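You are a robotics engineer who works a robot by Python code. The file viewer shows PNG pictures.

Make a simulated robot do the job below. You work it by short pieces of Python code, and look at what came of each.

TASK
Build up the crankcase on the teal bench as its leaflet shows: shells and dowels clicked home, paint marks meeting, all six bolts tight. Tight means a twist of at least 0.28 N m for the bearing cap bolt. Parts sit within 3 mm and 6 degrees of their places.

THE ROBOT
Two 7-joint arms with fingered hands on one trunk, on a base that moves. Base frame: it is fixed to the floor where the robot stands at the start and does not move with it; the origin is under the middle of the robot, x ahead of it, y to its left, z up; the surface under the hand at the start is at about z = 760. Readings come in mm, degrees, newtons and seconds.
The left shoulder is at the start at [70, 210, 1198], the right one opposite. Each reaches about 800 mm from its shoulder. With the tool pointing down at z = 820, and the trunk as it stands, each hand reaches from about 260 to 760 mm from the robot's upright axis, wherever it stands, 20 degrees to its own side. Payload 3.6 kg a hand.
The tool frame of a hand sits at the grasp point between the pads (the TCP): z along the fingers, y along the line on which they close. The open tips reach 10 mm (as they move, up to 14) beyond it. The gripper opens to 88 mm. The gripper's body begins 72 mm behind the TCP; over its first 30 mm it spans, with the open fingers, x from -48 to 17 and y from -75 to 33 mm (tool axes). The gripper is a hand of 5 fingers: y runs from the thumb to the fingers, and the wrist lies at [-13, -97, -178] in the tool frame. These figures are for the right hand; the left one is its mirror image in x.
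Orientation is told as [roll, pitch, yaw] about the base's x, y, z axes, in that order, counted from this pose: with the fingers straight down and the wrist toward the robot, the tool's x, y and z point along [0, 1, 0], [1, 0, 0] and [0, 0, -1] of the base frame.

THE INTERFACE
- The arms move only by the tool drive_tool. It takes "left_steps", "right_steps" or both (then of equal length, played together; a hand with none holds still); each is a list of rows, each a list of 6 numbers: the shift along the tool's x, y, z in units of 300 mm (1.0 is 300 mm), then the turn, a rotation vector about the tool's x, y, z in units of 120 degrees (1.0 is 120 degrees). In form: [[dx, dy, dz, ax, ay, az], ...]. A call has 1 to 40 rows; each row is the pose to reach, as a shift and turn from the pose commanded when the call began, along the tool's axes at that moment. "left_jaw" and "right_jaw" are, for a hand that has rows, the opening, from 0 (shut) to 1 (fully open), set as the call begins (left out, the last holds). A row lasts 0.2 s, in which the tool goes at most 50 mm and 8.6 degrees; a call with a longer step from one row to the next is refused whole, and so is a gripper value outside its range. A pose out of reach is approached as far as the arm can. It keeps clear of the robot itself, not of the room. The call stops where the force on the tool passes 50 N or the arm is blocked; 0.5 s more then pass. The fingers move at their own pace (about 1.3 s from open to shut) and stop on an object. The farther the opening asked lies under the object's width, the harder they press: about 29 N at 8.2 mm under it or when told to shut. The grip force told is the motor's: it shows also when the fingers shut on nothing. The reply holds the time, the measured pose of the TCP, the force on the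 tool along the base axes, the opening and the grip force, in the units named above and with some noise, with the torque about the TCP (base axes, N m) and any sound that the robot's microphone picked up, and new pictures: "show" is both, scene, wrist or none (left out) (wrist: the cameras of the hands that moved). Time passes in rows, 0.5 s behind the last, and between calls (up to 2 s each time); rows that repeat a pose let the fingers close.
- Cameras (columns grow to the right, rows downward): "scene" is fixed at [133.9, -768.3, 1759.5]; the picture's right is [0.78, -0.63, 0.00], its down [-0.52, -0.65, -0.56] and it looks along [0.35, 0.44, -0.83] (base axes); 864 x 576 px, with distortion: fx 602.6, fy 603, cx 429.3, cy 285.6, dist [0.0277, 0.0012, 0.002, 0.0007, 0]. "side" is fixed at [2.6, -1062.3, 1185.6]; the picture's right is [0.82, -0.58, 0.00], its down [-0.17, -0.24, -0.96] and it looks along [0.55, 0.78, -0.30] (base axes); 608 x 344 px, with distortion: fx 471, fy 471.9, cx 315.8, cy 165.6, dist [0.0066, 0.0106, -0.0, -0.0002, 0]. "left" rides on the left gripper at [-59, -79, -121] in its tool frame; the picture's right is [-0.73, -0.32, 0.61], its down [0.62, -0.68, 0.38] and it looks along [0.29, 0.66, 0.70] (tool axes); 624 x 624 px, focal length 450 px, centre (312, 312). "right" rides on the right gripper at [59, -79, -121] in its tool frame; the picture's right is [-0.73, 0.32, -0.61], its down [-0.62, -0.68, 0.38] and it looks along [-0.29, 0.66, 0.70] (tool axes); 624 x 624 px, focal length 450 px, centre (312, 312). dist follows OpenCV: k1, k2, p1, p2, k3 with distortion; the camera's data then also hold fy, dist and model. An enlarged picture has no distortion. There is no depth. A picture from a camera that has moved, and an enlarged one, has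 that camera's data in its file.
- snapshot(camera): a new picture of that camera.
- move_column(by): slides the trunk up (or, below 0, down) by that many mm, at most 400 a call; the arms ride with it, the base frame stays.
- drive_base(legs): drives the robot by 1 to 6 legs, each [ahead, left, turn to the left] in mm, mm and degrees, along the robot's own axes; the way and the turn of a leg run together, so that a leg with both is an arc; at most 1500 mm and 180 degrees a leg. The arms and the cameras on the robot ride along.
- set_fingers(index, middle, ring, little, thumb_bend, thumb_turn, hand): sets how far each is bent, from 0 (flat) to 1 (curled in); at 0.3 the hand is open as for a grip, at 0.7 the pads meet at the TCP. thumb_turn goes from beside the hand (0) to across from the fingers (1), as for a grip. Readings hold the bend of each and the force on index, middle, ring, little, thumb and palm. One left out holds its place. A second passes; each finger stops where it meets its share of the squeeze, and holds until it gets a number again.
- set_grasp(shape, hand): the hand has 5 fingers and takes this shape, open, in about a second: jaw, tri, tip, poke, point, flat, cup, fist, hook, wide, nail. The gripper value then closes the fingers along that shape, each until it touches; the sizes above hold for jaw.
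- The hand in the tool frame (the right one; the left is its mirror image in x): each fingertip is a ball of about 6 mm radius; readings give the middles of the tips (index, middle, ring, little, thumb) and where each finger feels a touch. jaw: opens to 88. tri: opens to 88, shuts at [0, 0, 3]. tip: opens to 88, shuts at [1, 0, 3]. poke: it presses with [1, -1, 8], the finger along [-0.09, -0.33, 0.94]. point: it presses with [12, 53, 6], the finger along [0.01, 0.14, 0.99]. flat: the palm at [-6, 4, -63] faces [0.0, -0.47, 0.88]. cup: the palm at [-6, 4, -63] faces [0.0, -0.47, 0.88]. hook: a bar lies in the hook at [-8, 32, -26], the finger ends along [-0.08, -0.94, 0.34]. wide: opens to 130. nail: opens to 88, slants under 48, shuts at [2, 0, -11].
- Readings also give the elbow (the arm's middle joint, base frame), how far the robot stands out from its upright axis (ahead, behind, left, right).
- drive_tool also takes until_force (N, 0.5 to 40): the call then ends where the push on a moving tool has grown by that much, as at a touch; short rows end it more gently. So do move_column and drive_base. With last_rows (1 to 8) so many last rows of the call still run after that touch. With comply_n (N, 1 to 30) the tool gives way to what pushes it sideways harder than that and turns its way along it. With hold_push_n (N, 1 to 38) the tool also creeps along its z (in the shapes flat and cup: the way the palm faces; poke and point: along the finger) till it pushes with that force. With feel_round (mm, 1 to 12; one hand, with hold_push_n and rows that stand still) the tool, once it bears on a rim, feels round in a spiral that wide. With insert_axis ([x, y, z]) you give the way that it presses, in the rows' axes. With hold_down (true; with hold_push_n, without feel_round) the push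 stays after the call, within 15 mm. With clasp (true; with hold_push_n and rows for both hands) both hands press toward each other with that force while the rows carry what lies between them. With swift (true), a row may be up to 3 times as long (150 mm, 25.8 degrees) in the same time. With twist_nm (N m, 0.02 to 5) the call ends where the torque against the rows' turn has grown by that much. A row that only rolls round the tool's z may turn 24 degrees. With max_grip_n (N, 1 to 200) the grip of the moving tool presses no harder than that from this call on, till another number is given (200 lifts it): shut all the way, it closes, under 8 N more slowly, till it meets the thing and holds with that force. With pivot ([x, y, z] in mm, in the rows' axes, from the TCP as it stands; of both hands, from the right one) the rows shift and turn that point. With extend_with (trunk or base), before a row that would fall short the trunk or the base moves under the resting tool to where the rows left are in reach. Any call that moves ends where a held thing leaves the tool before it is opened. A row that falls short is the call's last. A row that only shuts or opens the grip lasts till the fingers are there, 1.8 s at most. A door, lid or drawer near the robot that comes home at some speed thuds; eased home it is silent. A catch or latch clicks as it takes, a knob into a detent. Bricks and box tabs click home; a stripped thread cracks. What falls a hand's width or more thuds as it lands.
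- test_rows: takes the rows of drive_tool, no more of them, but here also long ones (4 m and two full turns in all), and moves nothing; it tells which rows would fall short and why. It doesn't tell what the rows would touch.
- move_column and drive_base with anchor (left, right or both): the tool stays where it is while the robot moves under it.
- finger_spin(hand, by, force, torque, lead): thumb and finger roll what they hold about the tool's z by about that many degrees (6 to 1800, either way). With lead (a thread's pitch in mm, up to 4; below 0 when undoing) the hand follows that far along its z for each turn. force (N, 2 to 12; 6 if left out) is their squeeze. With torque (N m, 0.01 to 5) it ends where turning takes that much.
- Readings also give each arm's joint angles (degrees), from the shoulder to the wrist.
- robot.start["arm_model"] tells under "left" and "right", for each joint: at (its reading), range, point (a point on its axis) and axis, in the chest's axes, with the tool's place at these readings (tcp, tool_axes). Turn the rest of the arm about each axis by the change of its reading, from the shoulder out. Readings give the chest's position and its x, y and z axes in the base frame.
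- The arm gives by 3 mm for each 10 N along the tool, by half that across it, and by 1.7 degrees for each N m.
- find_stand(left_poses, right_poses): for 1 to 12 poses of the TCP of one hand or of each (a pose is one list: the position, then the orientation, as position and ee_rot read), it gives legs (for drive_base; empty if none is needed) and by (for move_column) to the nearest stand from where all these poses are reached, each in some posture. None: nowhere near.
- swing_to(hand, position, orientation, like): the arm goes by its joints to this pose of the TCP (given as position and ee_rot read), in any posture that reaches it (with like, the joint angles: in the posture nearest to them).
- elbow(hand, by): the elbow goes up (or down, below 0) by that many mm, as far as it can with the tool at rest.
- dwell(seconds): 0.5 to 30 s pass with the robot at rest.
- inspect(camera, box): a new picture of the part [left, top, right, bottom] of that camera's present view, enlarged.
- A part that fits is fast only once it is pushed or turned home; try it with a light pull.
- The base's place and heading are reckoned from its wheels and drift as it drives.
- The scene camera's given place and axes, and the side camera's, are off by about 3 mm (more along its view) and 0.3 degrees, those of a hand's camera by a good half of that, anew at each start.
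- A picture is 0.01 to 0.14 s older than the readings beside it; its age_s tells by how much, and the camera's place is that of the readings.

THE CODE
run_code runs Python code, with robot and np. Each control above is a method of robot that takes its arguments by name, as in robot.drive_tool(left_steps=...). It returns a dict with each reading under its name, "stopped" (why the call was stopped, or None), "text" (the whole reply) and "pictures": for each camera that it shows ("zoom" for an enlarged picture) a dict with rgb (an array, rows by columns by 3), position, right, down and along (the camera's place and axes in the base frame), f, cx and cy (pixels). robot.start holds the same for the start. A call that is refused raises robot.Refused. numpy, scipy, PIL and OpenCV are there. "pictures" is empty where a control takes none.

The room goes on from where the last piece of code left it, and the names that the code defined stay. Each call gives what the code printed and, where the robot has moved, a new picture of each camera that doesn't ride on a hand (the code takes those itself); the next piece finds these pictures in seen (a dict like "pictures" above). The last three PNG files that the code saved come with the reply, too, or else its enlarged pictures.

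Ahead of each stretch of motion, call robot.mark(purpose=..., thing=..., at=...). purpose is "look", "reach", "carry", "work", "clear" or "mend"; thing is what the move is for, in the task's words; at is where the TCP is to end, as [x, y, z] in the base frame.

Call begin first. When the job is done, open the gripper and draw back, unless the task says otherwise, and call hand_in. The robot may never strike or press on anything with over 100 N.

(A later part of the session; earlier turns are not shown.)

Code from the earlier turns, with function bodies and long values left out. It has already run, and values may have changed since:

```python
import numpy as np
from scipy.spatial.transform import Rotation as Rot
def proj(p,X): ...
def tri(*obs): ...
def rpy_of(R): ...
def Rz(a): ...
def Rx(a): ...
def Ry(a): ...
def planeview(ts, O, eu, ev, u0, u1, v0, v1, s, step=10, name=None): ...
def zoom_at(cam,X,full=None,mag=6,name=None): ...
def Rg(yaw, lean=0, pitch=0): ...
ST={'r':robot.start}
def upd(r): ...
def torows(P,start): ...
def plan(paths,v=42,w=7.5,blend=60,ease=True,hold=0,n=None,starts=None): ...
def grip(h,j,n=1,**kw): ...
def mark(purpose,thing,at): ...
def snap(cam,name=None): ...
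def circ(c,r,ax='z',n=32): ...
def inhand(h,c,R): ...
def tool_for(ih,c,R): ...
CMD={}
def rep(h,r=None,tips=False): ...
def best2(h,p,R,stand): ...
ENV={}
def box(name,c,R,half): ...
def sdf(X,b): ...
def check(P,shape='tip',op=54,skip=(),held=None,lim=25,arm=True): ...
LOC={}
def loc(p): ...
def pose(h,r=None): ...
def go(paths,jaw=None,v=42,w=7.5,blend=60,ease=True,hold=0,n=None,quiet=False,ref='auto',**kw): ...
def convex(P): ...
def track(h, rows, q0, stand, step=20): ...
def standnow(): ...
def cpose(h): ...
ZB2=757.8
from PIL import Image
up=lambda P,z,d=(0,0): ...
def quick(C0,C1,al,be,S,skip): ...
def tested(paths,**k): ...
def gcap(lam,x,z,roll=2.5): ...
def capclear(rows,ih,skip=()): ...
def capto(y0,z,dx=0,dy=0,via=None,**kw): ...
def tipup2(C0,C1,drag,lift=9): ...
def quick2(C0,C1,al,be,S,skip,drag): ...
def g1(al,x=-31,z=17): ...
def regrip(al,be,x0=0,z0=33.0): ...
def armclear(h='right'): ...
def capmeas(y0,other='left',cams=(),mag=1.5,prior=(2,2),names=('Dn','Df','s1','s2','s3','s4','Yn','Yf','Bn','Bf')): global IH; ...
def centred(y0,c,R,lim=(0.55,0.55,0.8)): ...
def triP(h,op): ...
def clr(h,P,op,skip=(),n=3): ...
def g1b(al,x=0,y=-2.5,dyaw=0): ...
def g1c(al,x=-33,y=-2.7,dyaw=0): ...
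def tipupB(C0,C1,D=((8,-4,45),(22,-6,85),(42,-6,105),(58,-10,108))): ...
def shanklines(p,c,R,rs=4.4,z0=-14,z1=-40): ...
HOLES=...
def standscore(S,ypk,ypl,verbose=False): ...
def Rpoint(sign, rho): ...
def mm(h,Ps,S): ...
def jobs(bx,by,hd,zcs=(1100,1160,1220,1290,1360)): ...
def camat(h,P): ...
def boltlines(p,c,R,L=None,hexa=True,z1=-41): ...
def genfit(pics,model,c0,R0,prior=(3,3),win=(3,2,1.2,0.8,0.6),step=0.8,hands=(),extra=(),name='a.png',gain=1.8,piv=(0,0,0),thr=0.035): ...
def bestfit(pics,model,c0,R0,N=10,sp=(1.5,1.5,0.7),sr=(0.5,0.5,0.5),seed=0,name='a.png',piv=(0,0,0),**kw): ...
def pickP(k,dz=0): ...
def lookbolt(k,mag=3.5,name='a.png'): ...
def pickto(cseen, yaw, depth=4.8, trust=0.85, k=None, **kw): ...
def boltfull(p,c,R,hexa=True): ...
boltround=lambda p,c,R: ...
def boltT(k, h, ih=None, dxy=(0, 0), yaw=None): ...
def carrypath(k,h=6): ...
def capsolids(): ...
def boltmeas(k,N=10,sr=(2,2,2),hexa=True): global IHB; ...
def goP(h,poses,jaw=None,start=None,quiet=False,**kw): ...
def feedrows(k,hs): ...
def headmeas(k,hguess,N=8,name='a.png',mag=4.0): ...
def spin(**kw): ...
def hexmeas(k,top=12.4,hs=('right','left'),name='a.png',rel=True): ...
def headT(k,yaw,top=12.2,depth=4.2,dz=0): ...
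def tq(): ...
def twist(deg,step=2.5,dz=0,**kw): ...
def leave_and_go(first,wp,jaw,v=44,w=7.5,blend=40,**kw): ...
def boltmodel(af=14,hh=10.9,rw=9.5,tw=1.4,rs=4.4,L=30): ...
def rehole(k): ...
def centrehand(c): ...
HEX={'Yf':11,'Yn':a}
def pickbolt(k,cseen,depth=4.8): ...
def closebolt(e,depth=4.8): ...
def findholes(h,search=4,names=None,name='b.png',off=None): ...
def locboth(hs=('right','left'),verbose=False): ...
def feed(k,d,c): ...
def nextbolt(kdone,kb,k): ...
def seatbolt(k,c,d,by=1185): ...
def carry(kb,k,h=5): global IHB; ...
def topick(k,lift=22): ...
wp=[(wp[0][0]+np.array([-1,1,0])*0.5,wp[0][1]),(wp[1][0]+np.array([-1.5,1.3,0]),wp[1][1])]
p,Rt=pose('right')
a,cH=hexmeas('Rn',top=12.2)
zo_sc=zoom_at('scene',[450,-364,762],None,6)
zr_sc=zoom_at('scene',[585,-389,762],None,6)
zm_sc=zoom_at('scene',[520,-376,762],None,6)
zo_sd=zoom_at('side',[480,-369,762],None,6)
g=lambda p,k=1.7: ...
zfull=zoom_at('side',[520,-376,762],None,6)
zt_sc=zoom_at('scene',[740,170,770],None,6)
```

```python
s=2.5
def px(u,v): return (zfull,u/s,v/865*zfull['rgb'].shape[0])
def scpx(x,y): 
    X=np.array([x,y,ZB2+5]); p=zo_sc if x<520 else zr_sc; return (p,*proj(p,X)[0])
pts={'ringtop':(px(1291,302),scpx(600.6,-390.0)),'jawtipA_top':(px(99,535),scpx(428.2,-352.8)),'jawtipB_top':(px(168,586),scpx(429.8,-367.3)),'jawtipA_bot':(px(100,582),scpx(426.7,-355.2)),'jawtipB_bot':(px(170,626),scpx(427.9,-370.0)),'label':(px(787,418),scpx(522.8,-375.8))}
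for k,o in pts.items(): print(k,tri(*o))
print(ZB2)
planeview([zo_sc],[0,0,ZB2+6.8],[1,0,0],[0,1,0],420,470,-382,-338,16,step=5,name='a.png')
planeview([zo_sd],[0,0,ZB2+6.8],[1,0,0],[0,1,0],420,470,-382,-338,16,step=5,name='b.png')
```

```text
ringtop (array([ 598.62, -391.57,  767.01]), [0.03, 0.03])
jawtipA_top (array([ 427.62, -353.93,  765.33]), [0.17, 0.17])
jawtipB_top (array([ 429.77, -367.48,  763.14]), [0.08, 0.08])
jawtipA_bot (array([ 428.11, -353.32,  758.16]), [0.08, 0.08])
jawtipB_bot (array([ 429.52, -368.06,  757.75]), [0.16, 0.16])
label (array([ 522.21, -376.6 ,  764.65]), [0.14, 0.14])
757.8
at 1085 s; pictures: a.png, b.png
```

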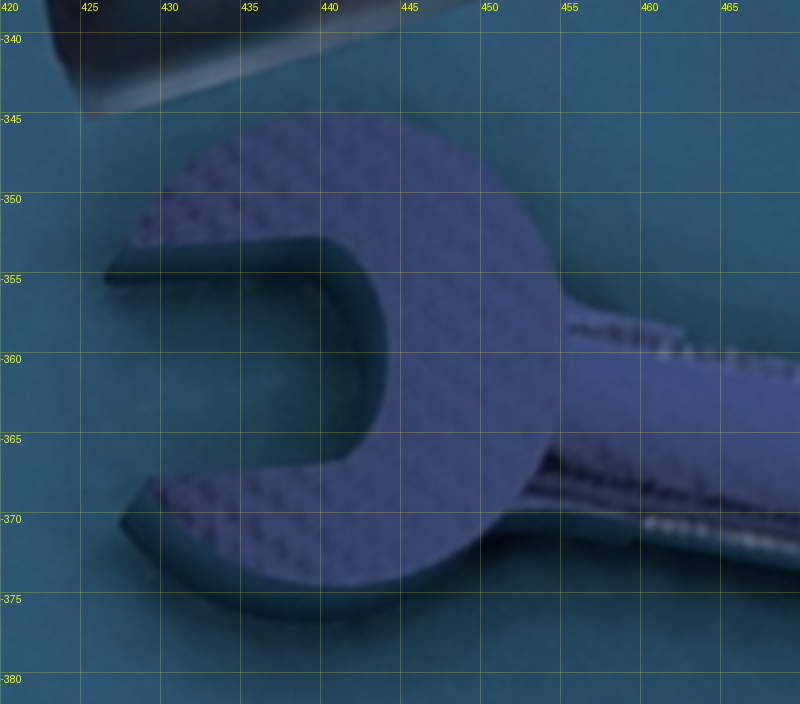

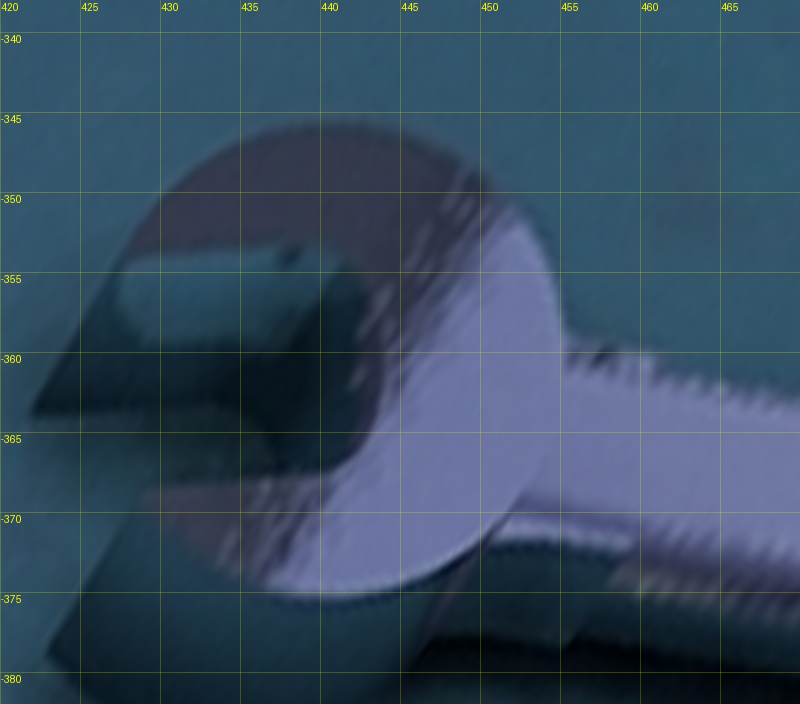

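```python
SPL=161.4; JA=195.0
def spanner_model():
    Q=Rz(JA); t=3.05; ln=[]; a0=np.arcsin(7.15/14.7); xt=14.7*np.cos(a0)
    a=np.linspace(a0,2*np.pi-a0,50); arc=np.c_[14.7*np.cos(a),14.7*np.sin(a),0*a]@Q.T
    keep=~((arc[:,0]>0)&(np.abs(arc[:,1])<6.3)); i=np.where(~keep)[0]
    b=np.linspace(-1,1,11); back=np.c_[-3.8*np.sqrt(1-0.97*b**2)+0.4*b**2,7.15*b,0*b]
    inner=np.vstack([[xt,-7.15,0],back,[xt,7.15,0]])@Q.T
    for z in (t,-t):
        ln+= [arc[:i[0]]+[0,0,z],arc[i[-1]+1:]+[0,0,z],inner+[0,0,z]]
    for s in (1,-1): ln.append(np.array([[xt,7.15*s,t],[xt,7.15*s,-t]])@Q.T)
    head=list(ln)
    ring=[circ([SPL,0,4.2],11.3),circ([SPL,0,-4.2],11.3)]; a=np.radians(np.arange(0,361,60)); ring.append(np.c_[SPL+8.26*np.cos(a),8.26*np.sin(a),0*a+4.55])
    def pr(P): P=np.array(P,float); P=np.c_[P,np.zeros(len(P))]@Q.T; return convex(np.vstack([P+[0,0,t],P-[0,0,t]]))
    a=np.linspace(a0,np.pi-a0,14); up_=np.c_[14.7*np.cos(a),14.7*np.sin(a)]; a=np.linspace(np.radians(112),np.radians(248),14); bk=np.c_[14.7*np.cos(a),14.7*np.sin(a)]
    so=[pr(up_),pr(up_*[1,-1]),pr(bk),convex(np.vstack([circ([SPL,0,4.5],11.3),circ([SPL,0,-4.5],11.3)])),convex([[x,y,z] for x in(14,150) for y,z in((5.9,0),(5.2,1.7),(4,2.2),(-4,2.2),(-5.2,1.7),(-5.9,0),(-5.2,-1.7),(-4,-2.2),(4,-2.2),(5.2,-1.7))])]
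    return head,ring,so
SPH,SPR,SPS=spanner_model()
def shanksil(p,c,R,x0=24,x1=138):
    v=R.T@(np.array(p['position'])-c); n=np.array([-v[2],v[1]]); n/=np.linalg.norm(n); out=[]
    for s in (1,-1):
        q=np.array([3.75*np.sign(s*n[0]),0])+2.2*s*n; out.append(np.array([[x0,q[0],q[1]],[x1,q[0],q[1]]]))
    return out
def spmodel(p,c,R): return SPH+SPR+shanksil(p,c,R),SPS
c0=np.array([440.3,-360,760.85]); R0=Rz(-11.25)@Ry(-0.53)
cS,RS,s,n=bestfit([zo_sc,zr_sc,zfull],spmodel,c0,R0,N=8,sp=(0.6,0.6,0.3),sr=(0.3,0.1,0.3),prior=(1.5,1.5,0.7,0.5,0.3,1),piv=(80,0,0),win=(1.5,1,0.7,0.5),name='a.png',gain=1.6)
print(cS,Rot.from_matrix(RS).as_euler('xyz',degrees=True),s,n, cS+RS@[SPL,0,0])
SP0=(cS,RS)
```

```text
scores [0.77, 0.77, 0.77, 0.77, 0.77, 0.77]
[ 440.62 -359.7   761.17] [  0.56  -0.46 -11.29] 0.7684585719579891 [(462, 603), (479, 623), (536, 686)] [ 598.89 -391.31  762.48]
at 1085 s; pictures: none, as the robot has not moved
```

```python
cS,RS,s,n=genfit([zo_sc,zr_sc],spmodel,cS,RS,prior=(.1,.1),win=(0.6,),name='b.png',gain=1.6); cS,RS=SP0
BOLTC=Rz(JA)@np.array([4.5,0,0])     # bolt's axis in the spanner's frame when fully in
XG=77.0
NT=np.array([2.0,0,-11.0])
def spgrip(xg=XG):
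    # tool pose in the spanner frame (shank's middle a little under the tips' middle)
    R=Rg(90); return np.array([xg,0,3.0])-R@NT,R
def sp_at(k,hd,back=0,z=7.2,flats=None):
    # spanner pose with its handle towards azimuth hd, jaw on bolt k, drawn back along the jaw
    R=Rz(hd); X=HOLES[k]+[0,0,z]-R@Rz(JA)@np.array([back,0,0]); return X-R@BOLTC,R
def totool(C,G): return C[0]+C[1]@G[0],C[1]@G[1]
S4=standnow()+(1138,); print(S4)
G=spgrip(); T=totool(SP0,G); print(T[0],rpy_of(T[1]),best2('right',*T,S4)[:2])
for k in HOLES:
    for hd in (28,-32):
        o=[]
        for dh,back in ((0,25),(0,0),(-12,0)):
            T=totool(sp_at(k,hd+dh,back),G); o.append(round(best2('right',*T,S4)[0]))
        print(k,hd,T[0].round(),rpy_of(T[1])[2].round(),o)
```

```text
(np.float64(105.24154730661813), np.float64(-284.8497240556654), np.float64(14.589617842771245), 1138)
[ 518.17 -375.11  753.81] [-0.46 -0.56 78.71] (np.float64(25.026088733223844), array([  3.74,  55.58, -28.57, 118.97,  66.58, -55.14, -30.54]))
Yn 28 [538. -69. 967.] 106.0 [27, 31, 37]
Yn -32 [ 519. -150.  967.] 46.0 [30, 27, 21]
Yf 28 [606. -70. 967.] 106.0 [19, 24, 32]
Yf -32 [ 587. -151.  967.] 46.0 [36, 36, 31]
Bn 28 [ 537. -145.  967.] 106.0 [33, 33, 37]
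Bn -32 [ 518. -226.  967.] 46.0 [20, 16, 10]
Bf 28 [ 604. -145.  967.] 106.0 [25, 28, 33]
Bf -32 [ 585. -226.  967.] 46.0 [34, 29, 23]
Rn 28 [539.   6. 967.] 106.0 [11, 18, 24]
Rn -32 [520. -75. 967.] 46.0 [36, 34, 30]
Rf 28 [607.   5. 967.] 106.0 [-30, 6, 18]
Rf -32 [588. -77. 967.] 46.0 [36, 36, 32]
at 1085 s; pictures: b.png
```

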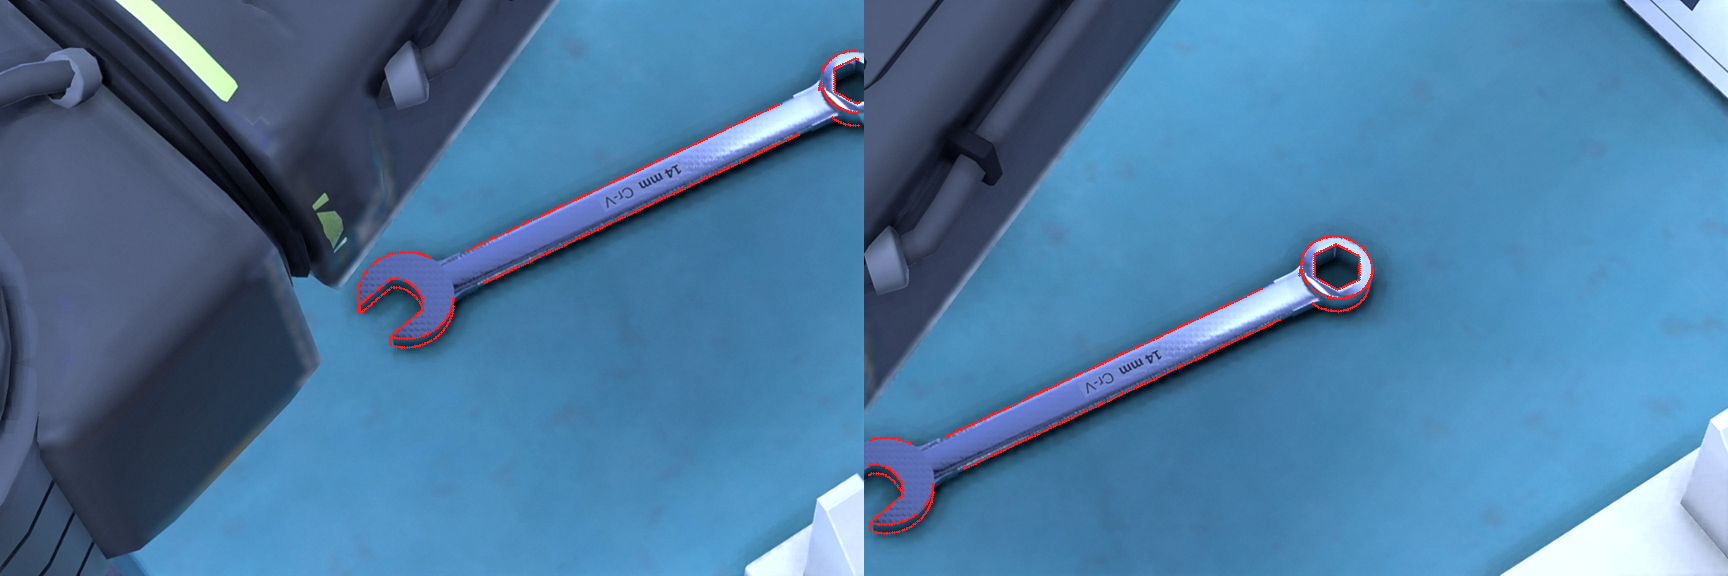

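```python
LOC.clear(); p,Rt=pose('right'); TS=totool(SP0,spgrip()); HOV=(np.array([TS[0][0],TS[0][1],ZB2+42]),Rg(78.7))
first=[(p+[0,0,4],Rt),(p+[0,0,14],Rt)]
wp=[(p+[3,-8,38],Rt),(np.array([505,-235,1020.]),Rg(84)),(np.array([518,-360,930.]),Rg(80)),up(HOV,25),HOV]
P,rows=plan({'right':wp},44,7.5,50,True,0,None,{'right':first[-1]}); check(P,'tip',25)
print(robot.test_rows(right_steps=torows(first+P['right'],pose('right')))['text'].split('\n')[0])
low=(HOV[0]-[0,0,48],HOV[1]); print(robot.test_rows(right_steps=torows(first+P['right']+[low],pose('right')))['text'].split('\n')[0]); check({'right':[low]},'tip',25,skip=('bench','spanner'))
print(track('right',first+P['right']+[low],ST['r']['right_joint angles'],S4)[0])
```

```text
right hand clearance {'hRn': (16.8, 0, (0, 19, 3))} 
   arm (min,max over elbow, row) {} 
   margins [31, 37, 32, 26, 21, 17, 14, 12, 10, 11, 12, 15, 17, 19]
every row is in reach
every row is in reach
right hand clearance {} 
   arm (min,max over elbow, row) {} 
   margins [25]
10.622839840597724
at 1085 s; pictures: scene, side
```

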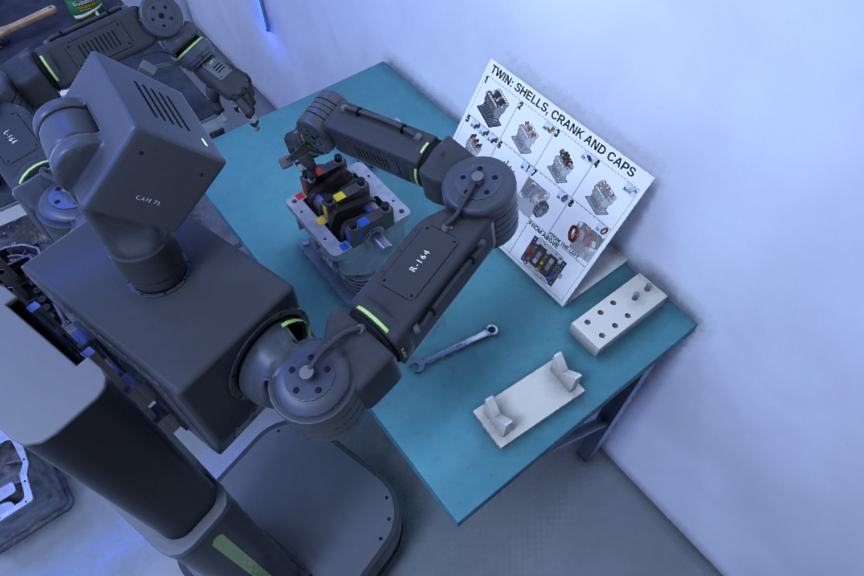

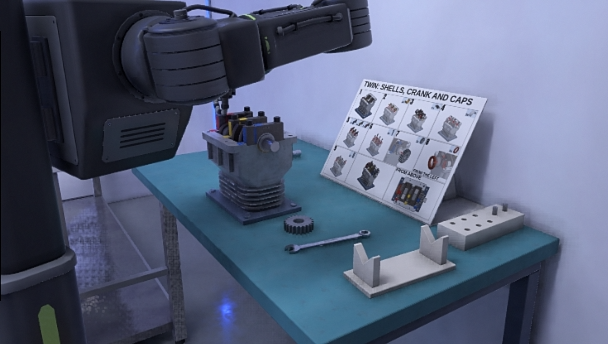

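```python
wp=[(p+[6,-8,38],Rt),(np.array([560,-235,1018.]),Rg(86)),(np.array([550,-360,915.]),Rg(80)),up(HOV,25),up(HOV,8)]
mark('reach','spanner',TS[0])
r=leave_and_go(first,wp,30/88,blend=50)
keep=dict(CMD); upd(robot.set_grasp(shape='nail',hand='right')); CMD.clear(); CMD.update(keep); rep('right',tips=True)
r=go({'right':[up(HOV,-24)]},jaw={'right':23/88},v=6,ref='meas',n=6); rep('right',tips=True)
def sppics(C,h='right',mag=1.7):
    f=snap(h); return [loc(zoom_at(h,C[0]+C[1]@[45,0,0],f,mag))]
pics=sppics(SP0)
c,R,s,n=bestfit(pics,spmodel,*SP0,N=10,sp=(1.5,1.5,0.3),sr=(0.1,0.1,0.5),prior=(3,3,1.0,0.3,0.3,1),piv=(40,0,0),hands=('right',),name='a.png',gain=1.4)
p,Rt=cpose('right'); print(c-SP0[0],Rot.from_matrix(R@SP0[1].T).as_euler('xyz',degrees=True),s,n,'grip point in tool',Rt.T@(c+R@[XG,0,0]-p))
zs1=zoom_at('side',pose('right')[0]-[0,0,5],None,6); Image.fromarray(np.clip(zs1['rgb']*1.8,0,255).astype(np.uint8)).resize((1520,865),Image.BICUBIC).save('b.png')
```

```text
t=1089.8 right p=[ 518.41 -374.11  806.67] rpy=[ 0.12 -0.11 78.87] F=[-0.4  0.   0.1] T=[0.01 0.01 0.01] w=28.3 g=0.1 ff=[0.0, 0.1, 0.1, 0.0, 0.0, 0.0] q=[75.9, 72.7, -106.1, 125.9, 75.7, -32.3, -11.5] cz=1134.5
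t=1090.7 right p=[ 518.41 -374.01  806.74] rpy=[ 0.12 -0.12 78.87] F=[-0.1  0.3  0.5] T=[ 0.01 -0.02  0.01] w=79.2 g=0.1 ff=[0.1, 0.1, 0.0, 0.1, 0.0, 0.0] q=[75.9, 72.7, -106.1, 125.9, 75.7, -32.3, -11.4] cz=1134.5
  tips [[0.2, 45.5, 2.6], [-7.1, -3.1, -39.3], [-21.5, -6.2, -45.4], [-29.9, -6.6, -51.2], [0.2, -50.5, 1.1]] bend [0.32, 0.93, 0.95, 0.96, 0.34, 0.98]
t=1093.5 right p=[ 518.25 -376.08  775.79] rpy=[-0.15  0.1  78.41] F=[-1.  -0.6 -0.5] T=[ 0.01  0.   -0.01] w=22.8 g=0.1 ff=[0.0, 0.1, 0.0, 0.0, 0.0, 0.1] q=[71.7, 70.6, -107.1, 122.8, 70.4, -28.7, -9.4] cz=1134.5
   err [ 0.08 -0.97 -0.01] 0.34 meas-cmd [ 0.29 -0.21 -0.94] 0.26 rows 6
t=1093.5 right p=[ 518.25 -376.08  775.79] rpy=[-0.15  0.1  78.41] F=[-1.  -0.6 -0.5] T=[ 0.01  0.   -0.01] w=22.8 g=0.1 ff=[0.0, 0.1, 0.0, 0.0, 0.0, 0.1] q=[71.7, 70.6, -107.1, 122.8, 70.4, -28.7, -9.4] cz=1134.5
  tips [[2.1, 14.9, -11.0], [-7.1, -3.1, -39.3], [-21.1, -6.8, -47.0], [-30.1, -7.0, -53.0], [1.0, -19.0, -12.3]] bend [0.72, 0.94, 0.96, 0.97, 0.5, 1.0]
scores [0.77, 0.77, 0.77, 0.76, 0.76, 0.76]
[ 1.2  -0.4  -0.24] [ 0.11 -2.01 -1.28] 0.7650190831663467 [(285, 363)] grip point in tool [ 1.1  -1.05 11.01]
at 1094 s; pictures: scene, side, a.png, b.png
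```

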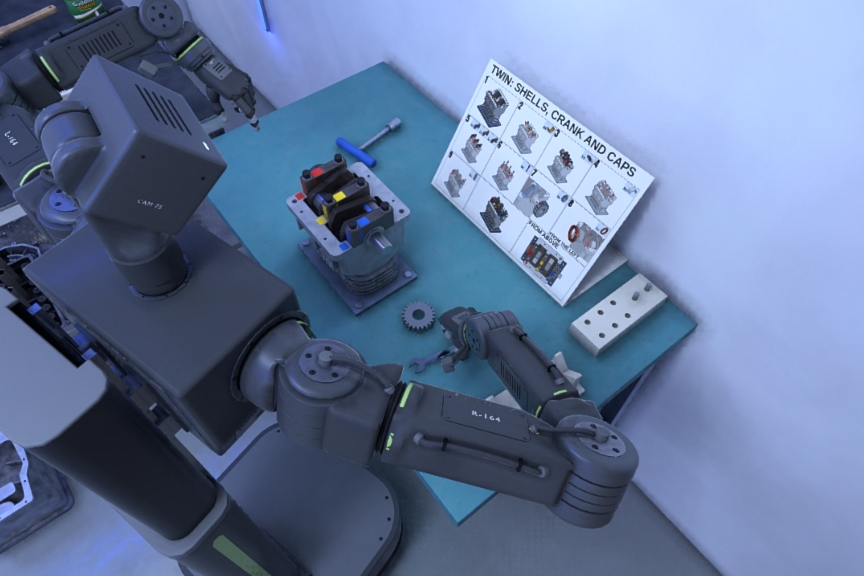

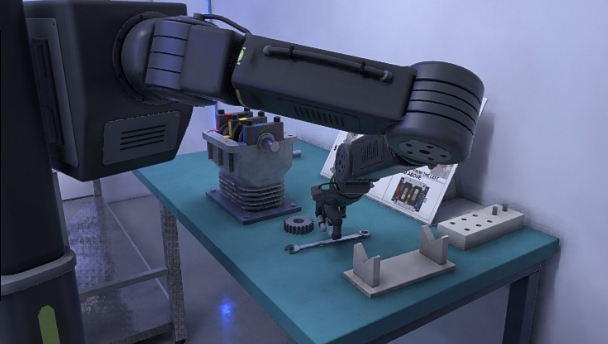

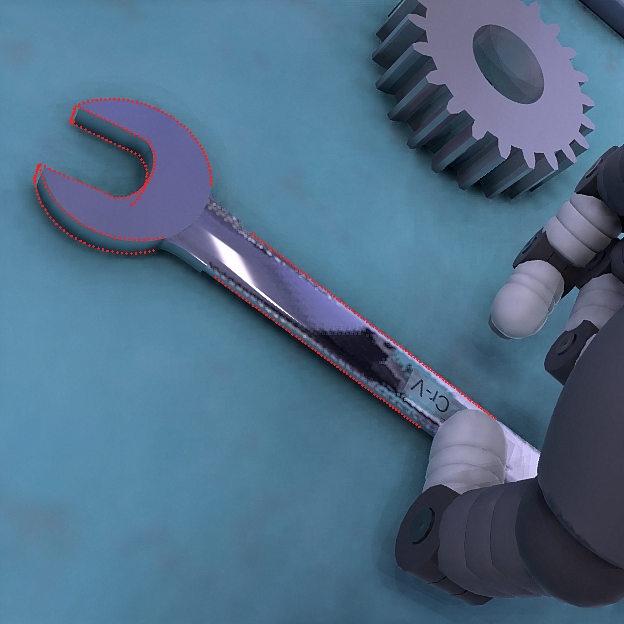

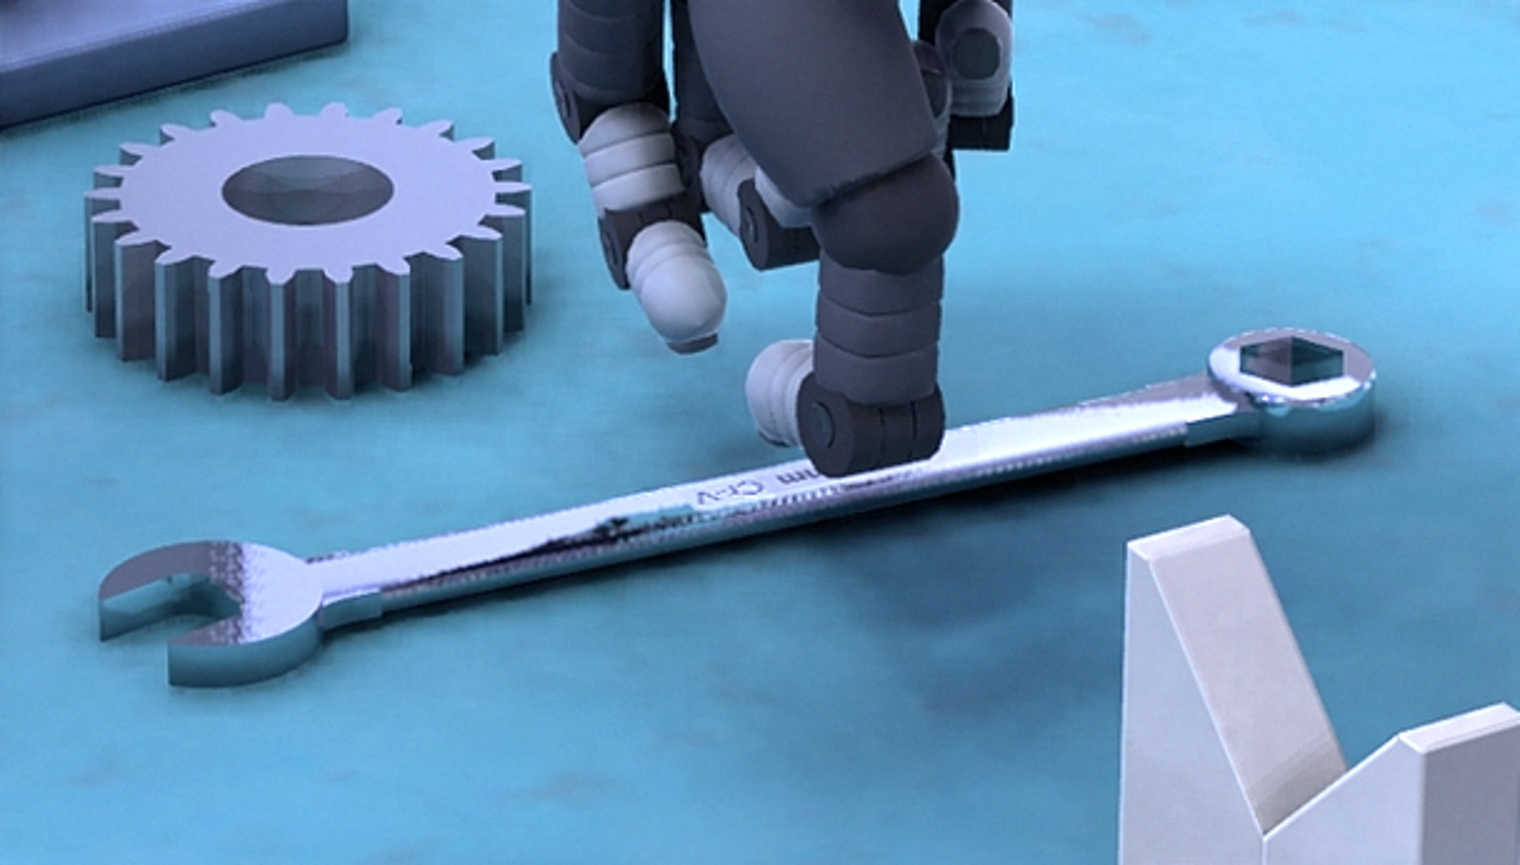

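```python
c,R,s,n=genfit(pics,spmodel,SP0[0]+[1,-0.5,0],SP0[1],prior=(3,3,0.6,0.02,0.02,0.3),piv=(40,0,0),hands=('right',),name=None)
p,Rt=cpose('right'); e=Rt.T@(c+R@[XG,0,0]-p); print(c-SP0[0],s,'grip point in tool',e)
p,Rt=pose('right'); dxy=Rt@np.array([e[0]-2.0,e[1]+1.2,0]); print(dxy)
R1=Rg(78.6)
r=goP('right',[(p+dxy*0.6+[0,0,-4],R1),(p+dxy+[0,0,-11],R1),(p+dxy+[0,0,-16],R1),(p+dxy+[0,0,-18.5],R1)])
r=grip('right',23/88,n=6,hold_push_n=3); CMD.pop('right',None)
zs1=zoom_at('side',pose('right')[0]+[0,0,8],None,6); Image.fromarray(np.clip(zs1['rgb']*1.8,0,255).astype(np.uint8)).resize((1520,865),Image.BICUBIC).save('b.png')
Image.fromarray(np.clip(zoom_at('right',pose('right')[0]+[0,0,8],snap('right'),3)['rgb']*1.5,0,255).astype(np.uint8)).save('a.png')
```

```text
[ 1.22 -0.66  0.17] 0.7806249814817422 grip point in tool [ 0.96  0.3  13.22]
[1.32 1.27 0.  ]
t=1094.7 right p=[ 519.49 -374.54  757.04] rpy=[-0.12 -0.16 78.86] F=[0.5 0.3 0.8] T=[-0.02  0.   -0.02] w=22.8 g=0.1 ff=[0.0, 0.1, 0.0, 0.0, 0.0, 0.1] q=[69.5, 68.9, -107.8, 119.9, 69.8, -25.9, -10.8] cz=1134.5
t=1096.2 right p=[ 519.37 -375.42  755.46] rpy=[-0.12 -0.2  78.74] F=[-1.4  0.8  4.4] T=[ 0.04  0.   -0.07] w=23.4 g=0.0 ff=[2.9, 0.0, 0.0, 0.0, 1.0, 0.0] q=[69.2, 68.7, -107.8, 119.7, 69.6, -25.7, -10.6] cz=1134.6
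  tips [[2.3, 16.3, -11.1], [-6.2, -3.1, -38.9], [-21.7, -6.6, -46.4], [-30.3, -6.9, -52.2], [1.3, -18.3, -11.3]] bend [0.71, 0.93, 0.95, 0.96, 0.5, 1.0]
at 1096 s; pictures: scene, side, b.png, a.png
```

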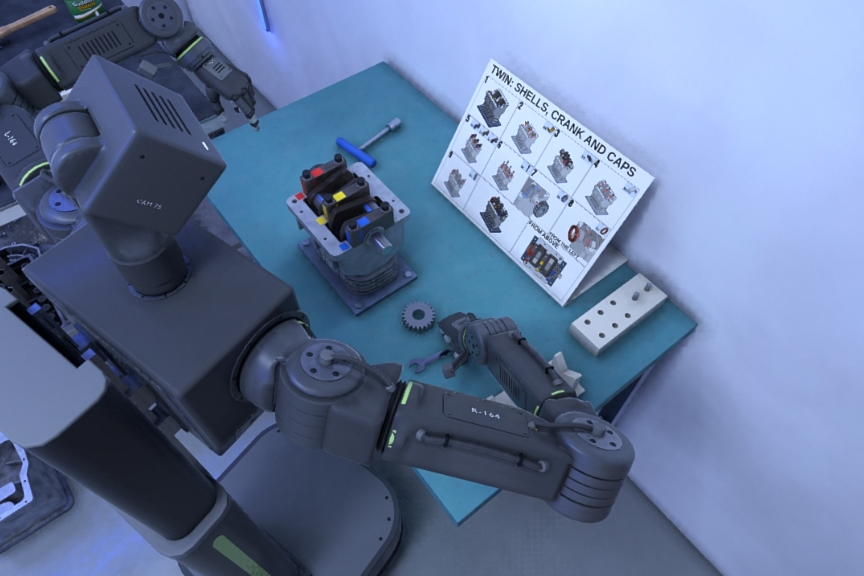

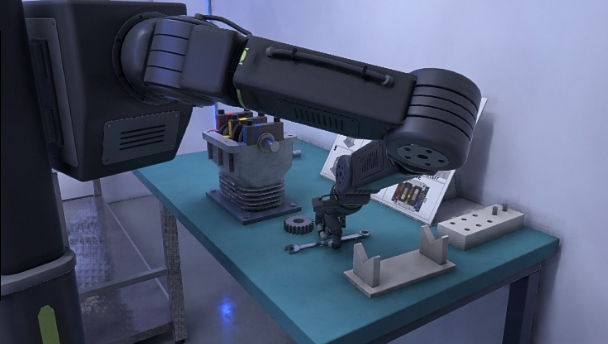

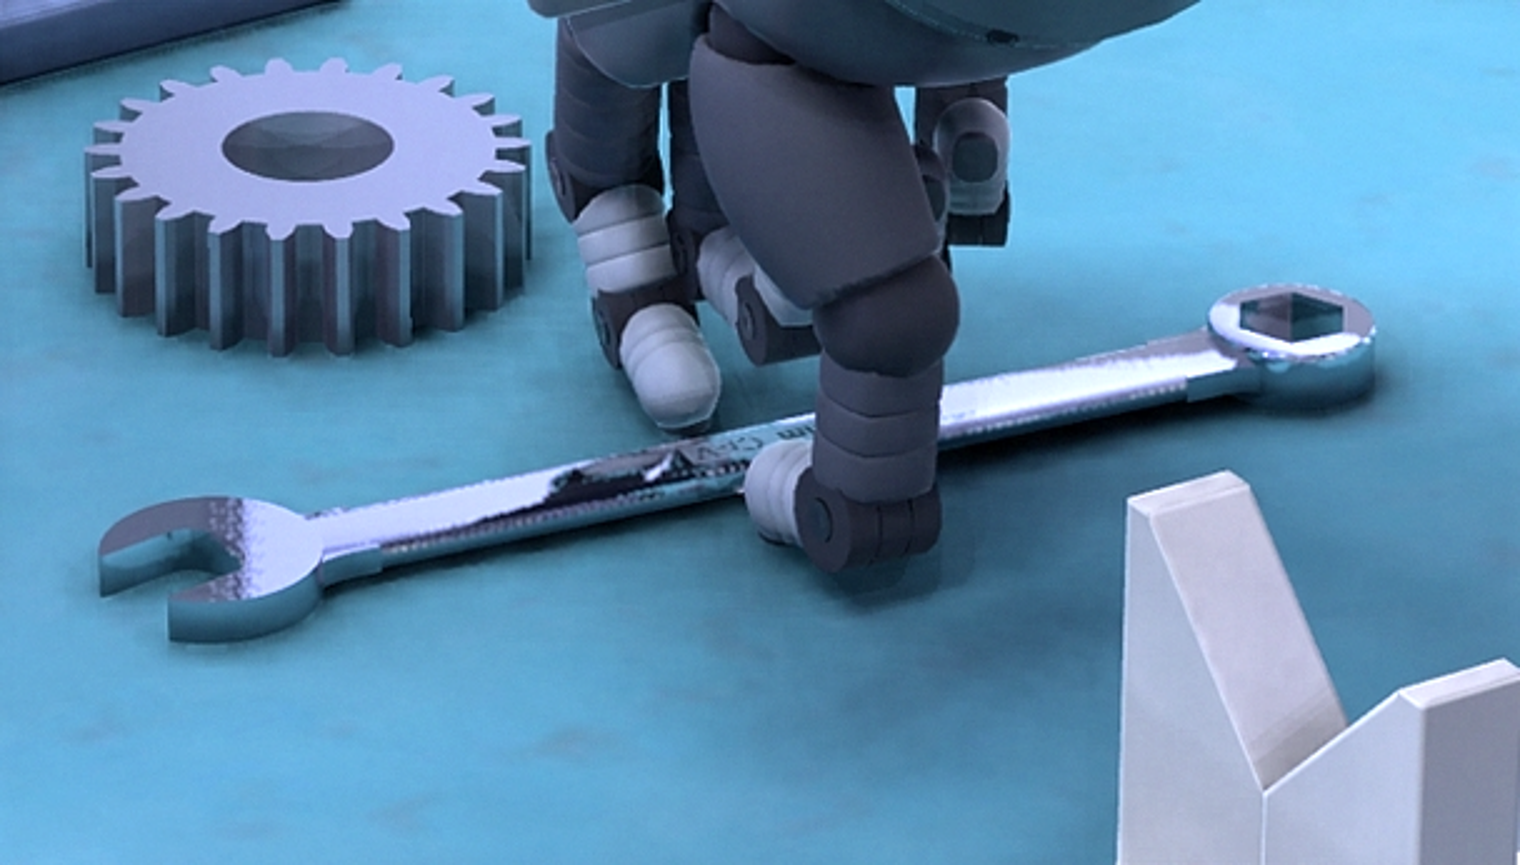

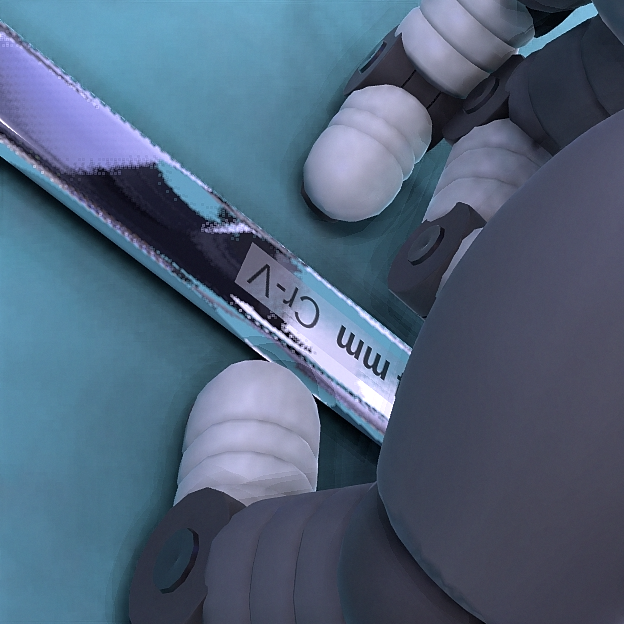

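```python
r=grip('right',0.0,n=4,hold_push_n=3,max_grip_n=8); CMD.pop('right',None); print(r.get('right_touch'))
mark('carry','spanner',totool(sp_at('Yf',28),spgrip())[0])
p,Rt=pose('right')
r=goP('right',[(p+[0,0,z],Rt) for z in (4,12,20)]); print(r['right_fingertips'],r.get('right_touch'))
zs1=zoom_at('side',pose('right')[0]+[0,0,8],None,6); Image.fromarray(np.clip(zs1['rgb']*1.8,0,255).astype(np.uint8)).resize((1520,865),Image.BICUBIC).save('b.png')
Image.fromarray(np.clip(zoom_at('right',pose('right')[0]+[0,0,8],snap('right'),3)['rgb']*1.5,0,255).astype(np.uint8)).save('a.png')
```

```text
t=1097.7 right p=[ 519.85 -375.32  754.97] rpy=[-0.11 -0.17 78.74] F=[ 1.6 -0.1  2.6] T=[-0.02  0.05  0.  ] w=8.8 g=8.0 ff=[7.6, 0.0, 0.0, 0.0, 6.5, 0.0] q=[69.2, 68.6, -107.7, 119.6, 69.6, -25.7, -10.6] cz=1134.5
  tips [[2.7, 7.9, -11.1], [-7.0, -2.4, -42.5], [-21.3, -5.6, -49.1], [-30.2, -6.0, -54.6], [2.2, -12.8, -11.8]] bend [0.75, 0.96, 0.97, 0.98, 0.5, 1.0]
[[3.9, 5.9, -10.4], None, None, None, [2.9, -7.7, -11.2]]
t=1098.8 right p=[ 519.12 -375.56  774.99] rpy=[-0.16 -0.13 78.8 ] F=[-0.8 -0.5 -1.1] T=[0.01 0.02 0.02] w=5.8 g=7.9 ff=[8.0, 0.1, 0.0, 0.0, 7.2, 0.0] q=[71.2, 70.6, -106.6, 122.4, 71.5, -28.4, -11.0] cz=1134.5
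[[2.0, 7.3, -12.4], [-7.0, -2.4, -49.1], [-21.4, -5.5, -54.0], [-29.1, -6.5, -58.3], [2.3, -12.2, -10.7]] [[1.8, 2.5, -9.9], None, None, None, [3.3, -8.7, -5.0]]
at 1099 s; pictures: scene, side, b.png, a.png
```

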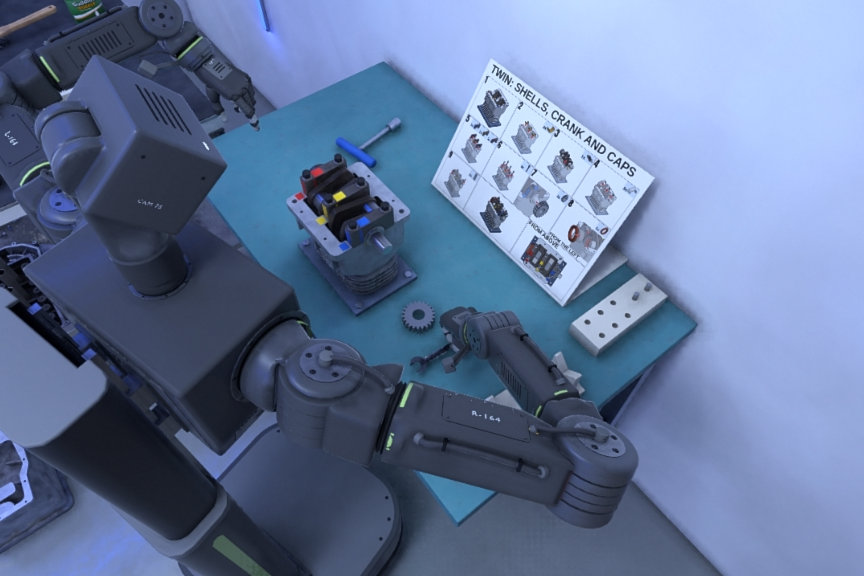

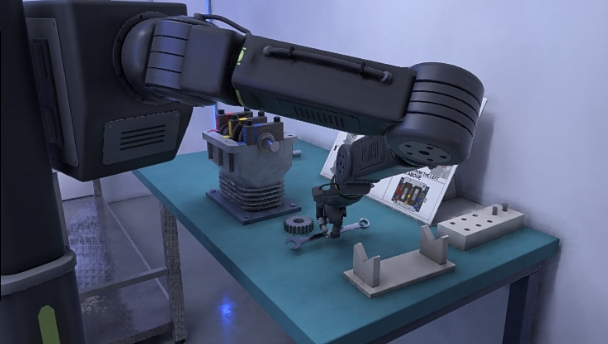

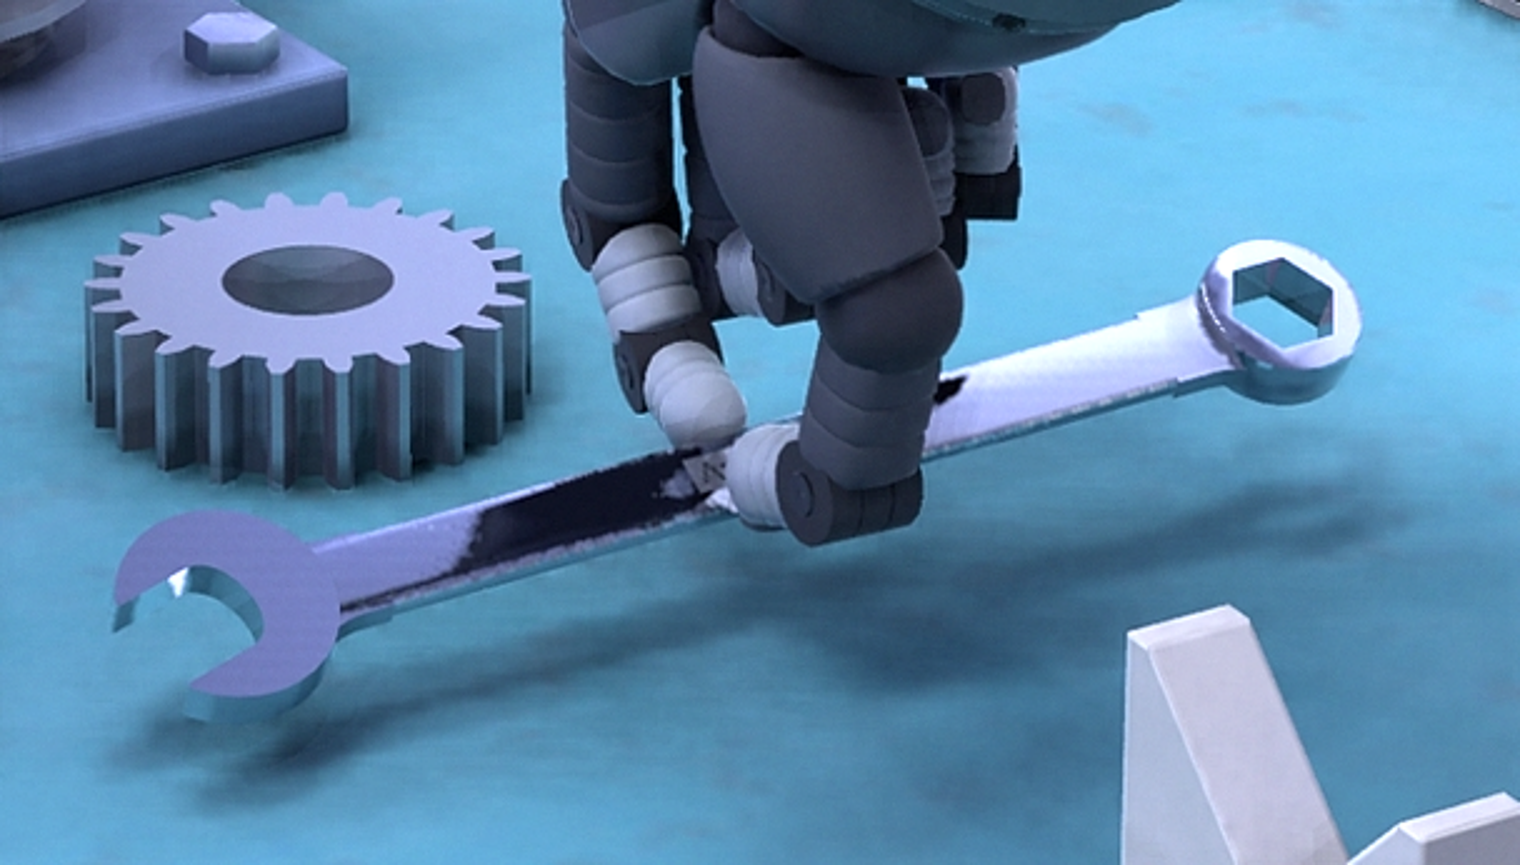

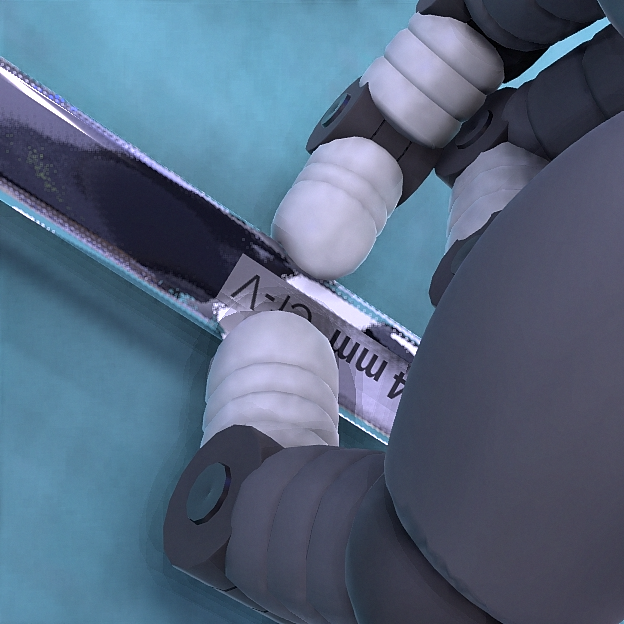

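```python
p,Rt=pose('right')
C0=(SP0[0]+[0,0,16],SP0[1]@Rx(24)@Ry(-3))
C0=(SP0[0]+SP0[1]@[XG,0,0]+[0,0,20]-C0[1]@[XG,0,0],C0[1])
zsc=zoom_at('scene',C0[0]+C0[1]@[30,0,0],None,6)
pics=[zs1]+sppics(C0,mag=1.6)
c,R,s,n=bestfit(pics,spmodel,*C0,N=30,sp=(1.5,1.5,1.5),sr=(6,2,1.5),prior=(3,3,3,8,4,3),piv=(XG,0,0),hands=('right',),name='a.png',gain=1.5,win=(4,2.5,1.5,0.8,0.6))
print(c,Rot.from_matrix(R).as_euler('xyz',degrees=True),s,n)
def spih(c,R):
    ih=inhand('right',c,R); tp=(np.array(ST['r']['right_fingertips'])[[0,4]]-ih[0])@ih[1]
    print('in hand: grip point',(ih[0]+ih[1]@[XG,0,0]).round(1),'rot',Rot.from_matrix(Rg(90)@ih[1]).as_euler('xyz',degrees=True).round(1),'tips in spanner',tp.round(1).tolist()); return ih
IHS=spih(c,R)
```

```text
scores [0.62, 0.62, 0.61, 0.61, 0.45, 0.35]
[ 439.9  -365.09  776.17] [28.8  -2.75 -7.28] 0.6133190219172042 [(388, 626), (214, 345)]
in hand: grip point [ 3.   0.1 -4.9] rot [28.7 -2.6  3.9] tips in spanner [[78.8, 9.8, 3.1], [77.1, -8.1, 11.0]]
at 1099 s; pictures: a.png
```

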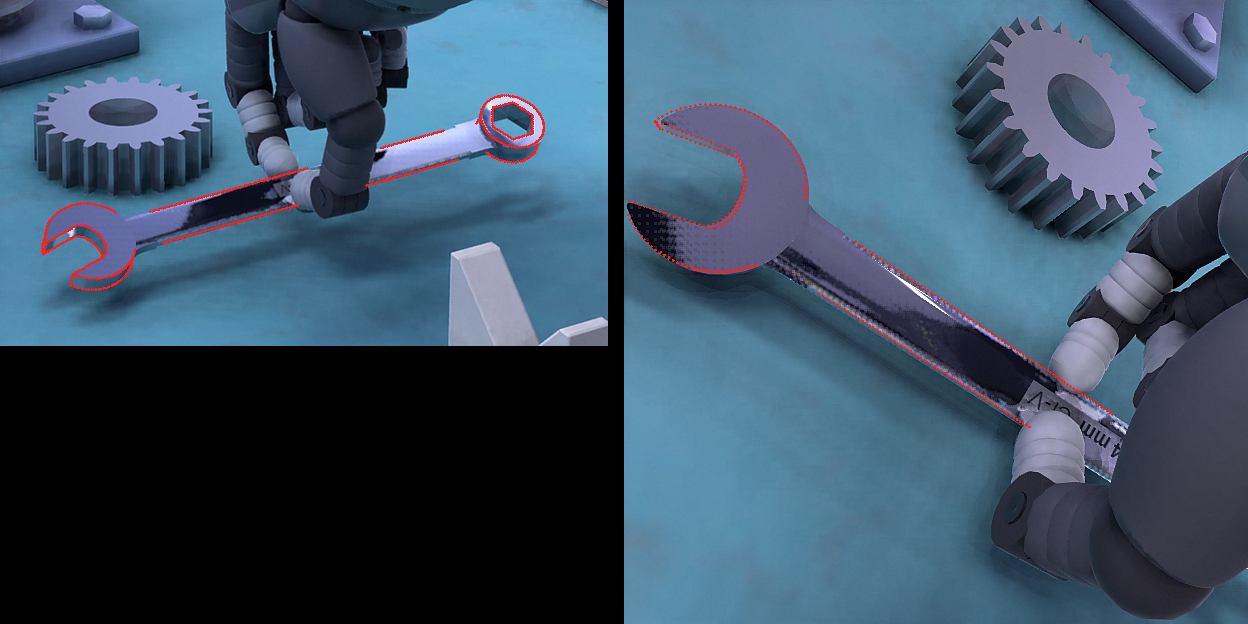

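```python
def nailP():
    S=[]
    def seg(a,b,r,n=4): S.extend([list(np.array(a,float)+(np.array(b,float)-a)*t)+[r] for t in np.linspace(0,1,n)])
    seg([2.5,9.5,-11.5],[2.5,22,-19],7.5,3); seg([2.5,22,-19],[3,34,-35],8,3); seg([3,34,-35],[6,22,-68],8.5)
    seg([2.5,-10,-10.5],[2,-25,-12],7.8,3); seg([2,-25,-12],[0,-32,-42],9); seg([0,-33,-45],[0,-30,-75],14,3)
    for x,z in((-8,-35),(-22,-40),(-34,-45)): seg([x,0,z-5],[x,26,z],8)
    for x in(-35,-14,6): seg([x,18,-68],[x,-45,-108],15,5)
    seg([-13,-97,-178],[-13,-48,-113],46,4); S.append([-13,-97,-178,56]); S.append([62.5,-87,-129,20])
    return np.array(S,float)
SPP=np.array([[x,y,0,2.3] for x in np.arange(22,152,6) for y in(-3.7,3.7)]+[[SPL+7*np.cos(a),7*np.sin(a),0,4.6] for a in np.arange(0,6.2,0.8)])
def sp_at(k,hd,back=0,z=7.6,pitch=8,dz=0):
    Rj=Rz(hd+JA)@Ry(pitch); R=Rj@Rz(-JA)      # jaw frame: x along the jaw, dipping by pitch
    X=HOLES[k]+[0,0,z+dz]-Rz(hd+JA)@np.array([back,0,0]); return X-R@BOLTC,R
def spclear(C,ih,skip=()):
    T=tool_for(ih,*C); S=nailP(); X=T[0]+S[:,:3]@T[1].T; Y=C[0]+SPP[:,:3]@C[1].T
    a=min((round(float((sdf(X,b)-S[:,3]).min()),1),k) for k,b in ENV.items() if k not in skip); b=min((round(float((sdf(Y,b)-SPP[:,3]).min()),1),k) for k,b in ENV.items() if k not in skip)
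    return a,b
for k in ('spanner','ring','jaws'): ENV.pop(k,None)
for k in HOLES:
    for hd in ((40,-20) if k=='Rf' else (28,-32)):
        o=[];cl=[]
        for dh,back in ((0,17),(0,0),(-12,0)):
            C=sp_at(k,hd+dh,back); T=tool_for(IHS,*C); o.append(round(best2('right',*T,S4)[0])); cl.append(spclear(C,IHS))
        print(k,hd,T[0].round(),rpy_of(T[1]).round(),o,min(c_[0] for c_ in cl),min(c_[1] for c_ in cl))
Cl=(np.array([440,-360,800.]),SP0[1]); T=tool_for(IHS,*Cl); print(T[0],rpy_of(T[1]),best2('right',*T,S4)[:2])
```

```text
Yn 28 [539. -72. 983.] [-8. 26. 98.] [17, 19, 21] (1.4, 'hRf') (5.8, 'hYf')
Yn -32 [ 517. -153.  983.] [-8. 26. 38.] [23, 23, 22] (9.8, 'hYf') (5.8, 'hBf')
Yf 28 [607. -73. 983.] [-8. 26. 98.] [13, 16, 18] (38.0, 'hRf') (12.8, 'capY')
Yf -32 [ 585. -154.  983.] [-8. 26. 38.] [20, 20, 20] (34.8, 'hBf') (12.3, 'capY')
Bn 28 [ 538. -147.  983.] [-8. 26. 98.] [26, 27, 26] (1.4, 'hYf') (5.6, 'hBf')
Bn -32 [ 516. -228.  983.] [-8. 26. 38.] [22, 21, 21] (10.1, 'hBf') (8.5, 'capB')
Bf 28 [ 606. -148.  983.] [-8. 26. 98.] [22, 23, 24] (37.9, 'hYf') (12.6, 'capB')
Bf -32 [ 584. -229.  983.] [-8. 26. 38.] [20, 21, 20] (57.9, 'flange') (12.2, 'capB')
Rn 28 [541.   3. 983.] [-8. 26. 98.] [0, 4, 8] (11.0, 'hRf') (6.4, 'hRf')
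Rn -32 [519. -78. 983.] [-8. 26. 38.] [16, 15, 16] (9.4, 'hRf') (5.9, 'hYf')
Rf 40 [602.  18. 983.] [ -8.  26. 110.] [-30, -30, -30] (61.1, 'capR') (12.3, 'capR')
Rf -20 [598. -65. 983.] [-8. 26. 50.] [11, 12, 14] (47.0, 'hYf') (12.5, 'capR')
[ 517.73 -378.25  796.39] [-0.05 28.19 74.01] (np.float64(23.47146189626949), array([  92.25,   52.85, -121.02,  120.53,   73.39,  -55.86,   12.19]))
at 1099 s; pictures: none, as the robot has not moved
```

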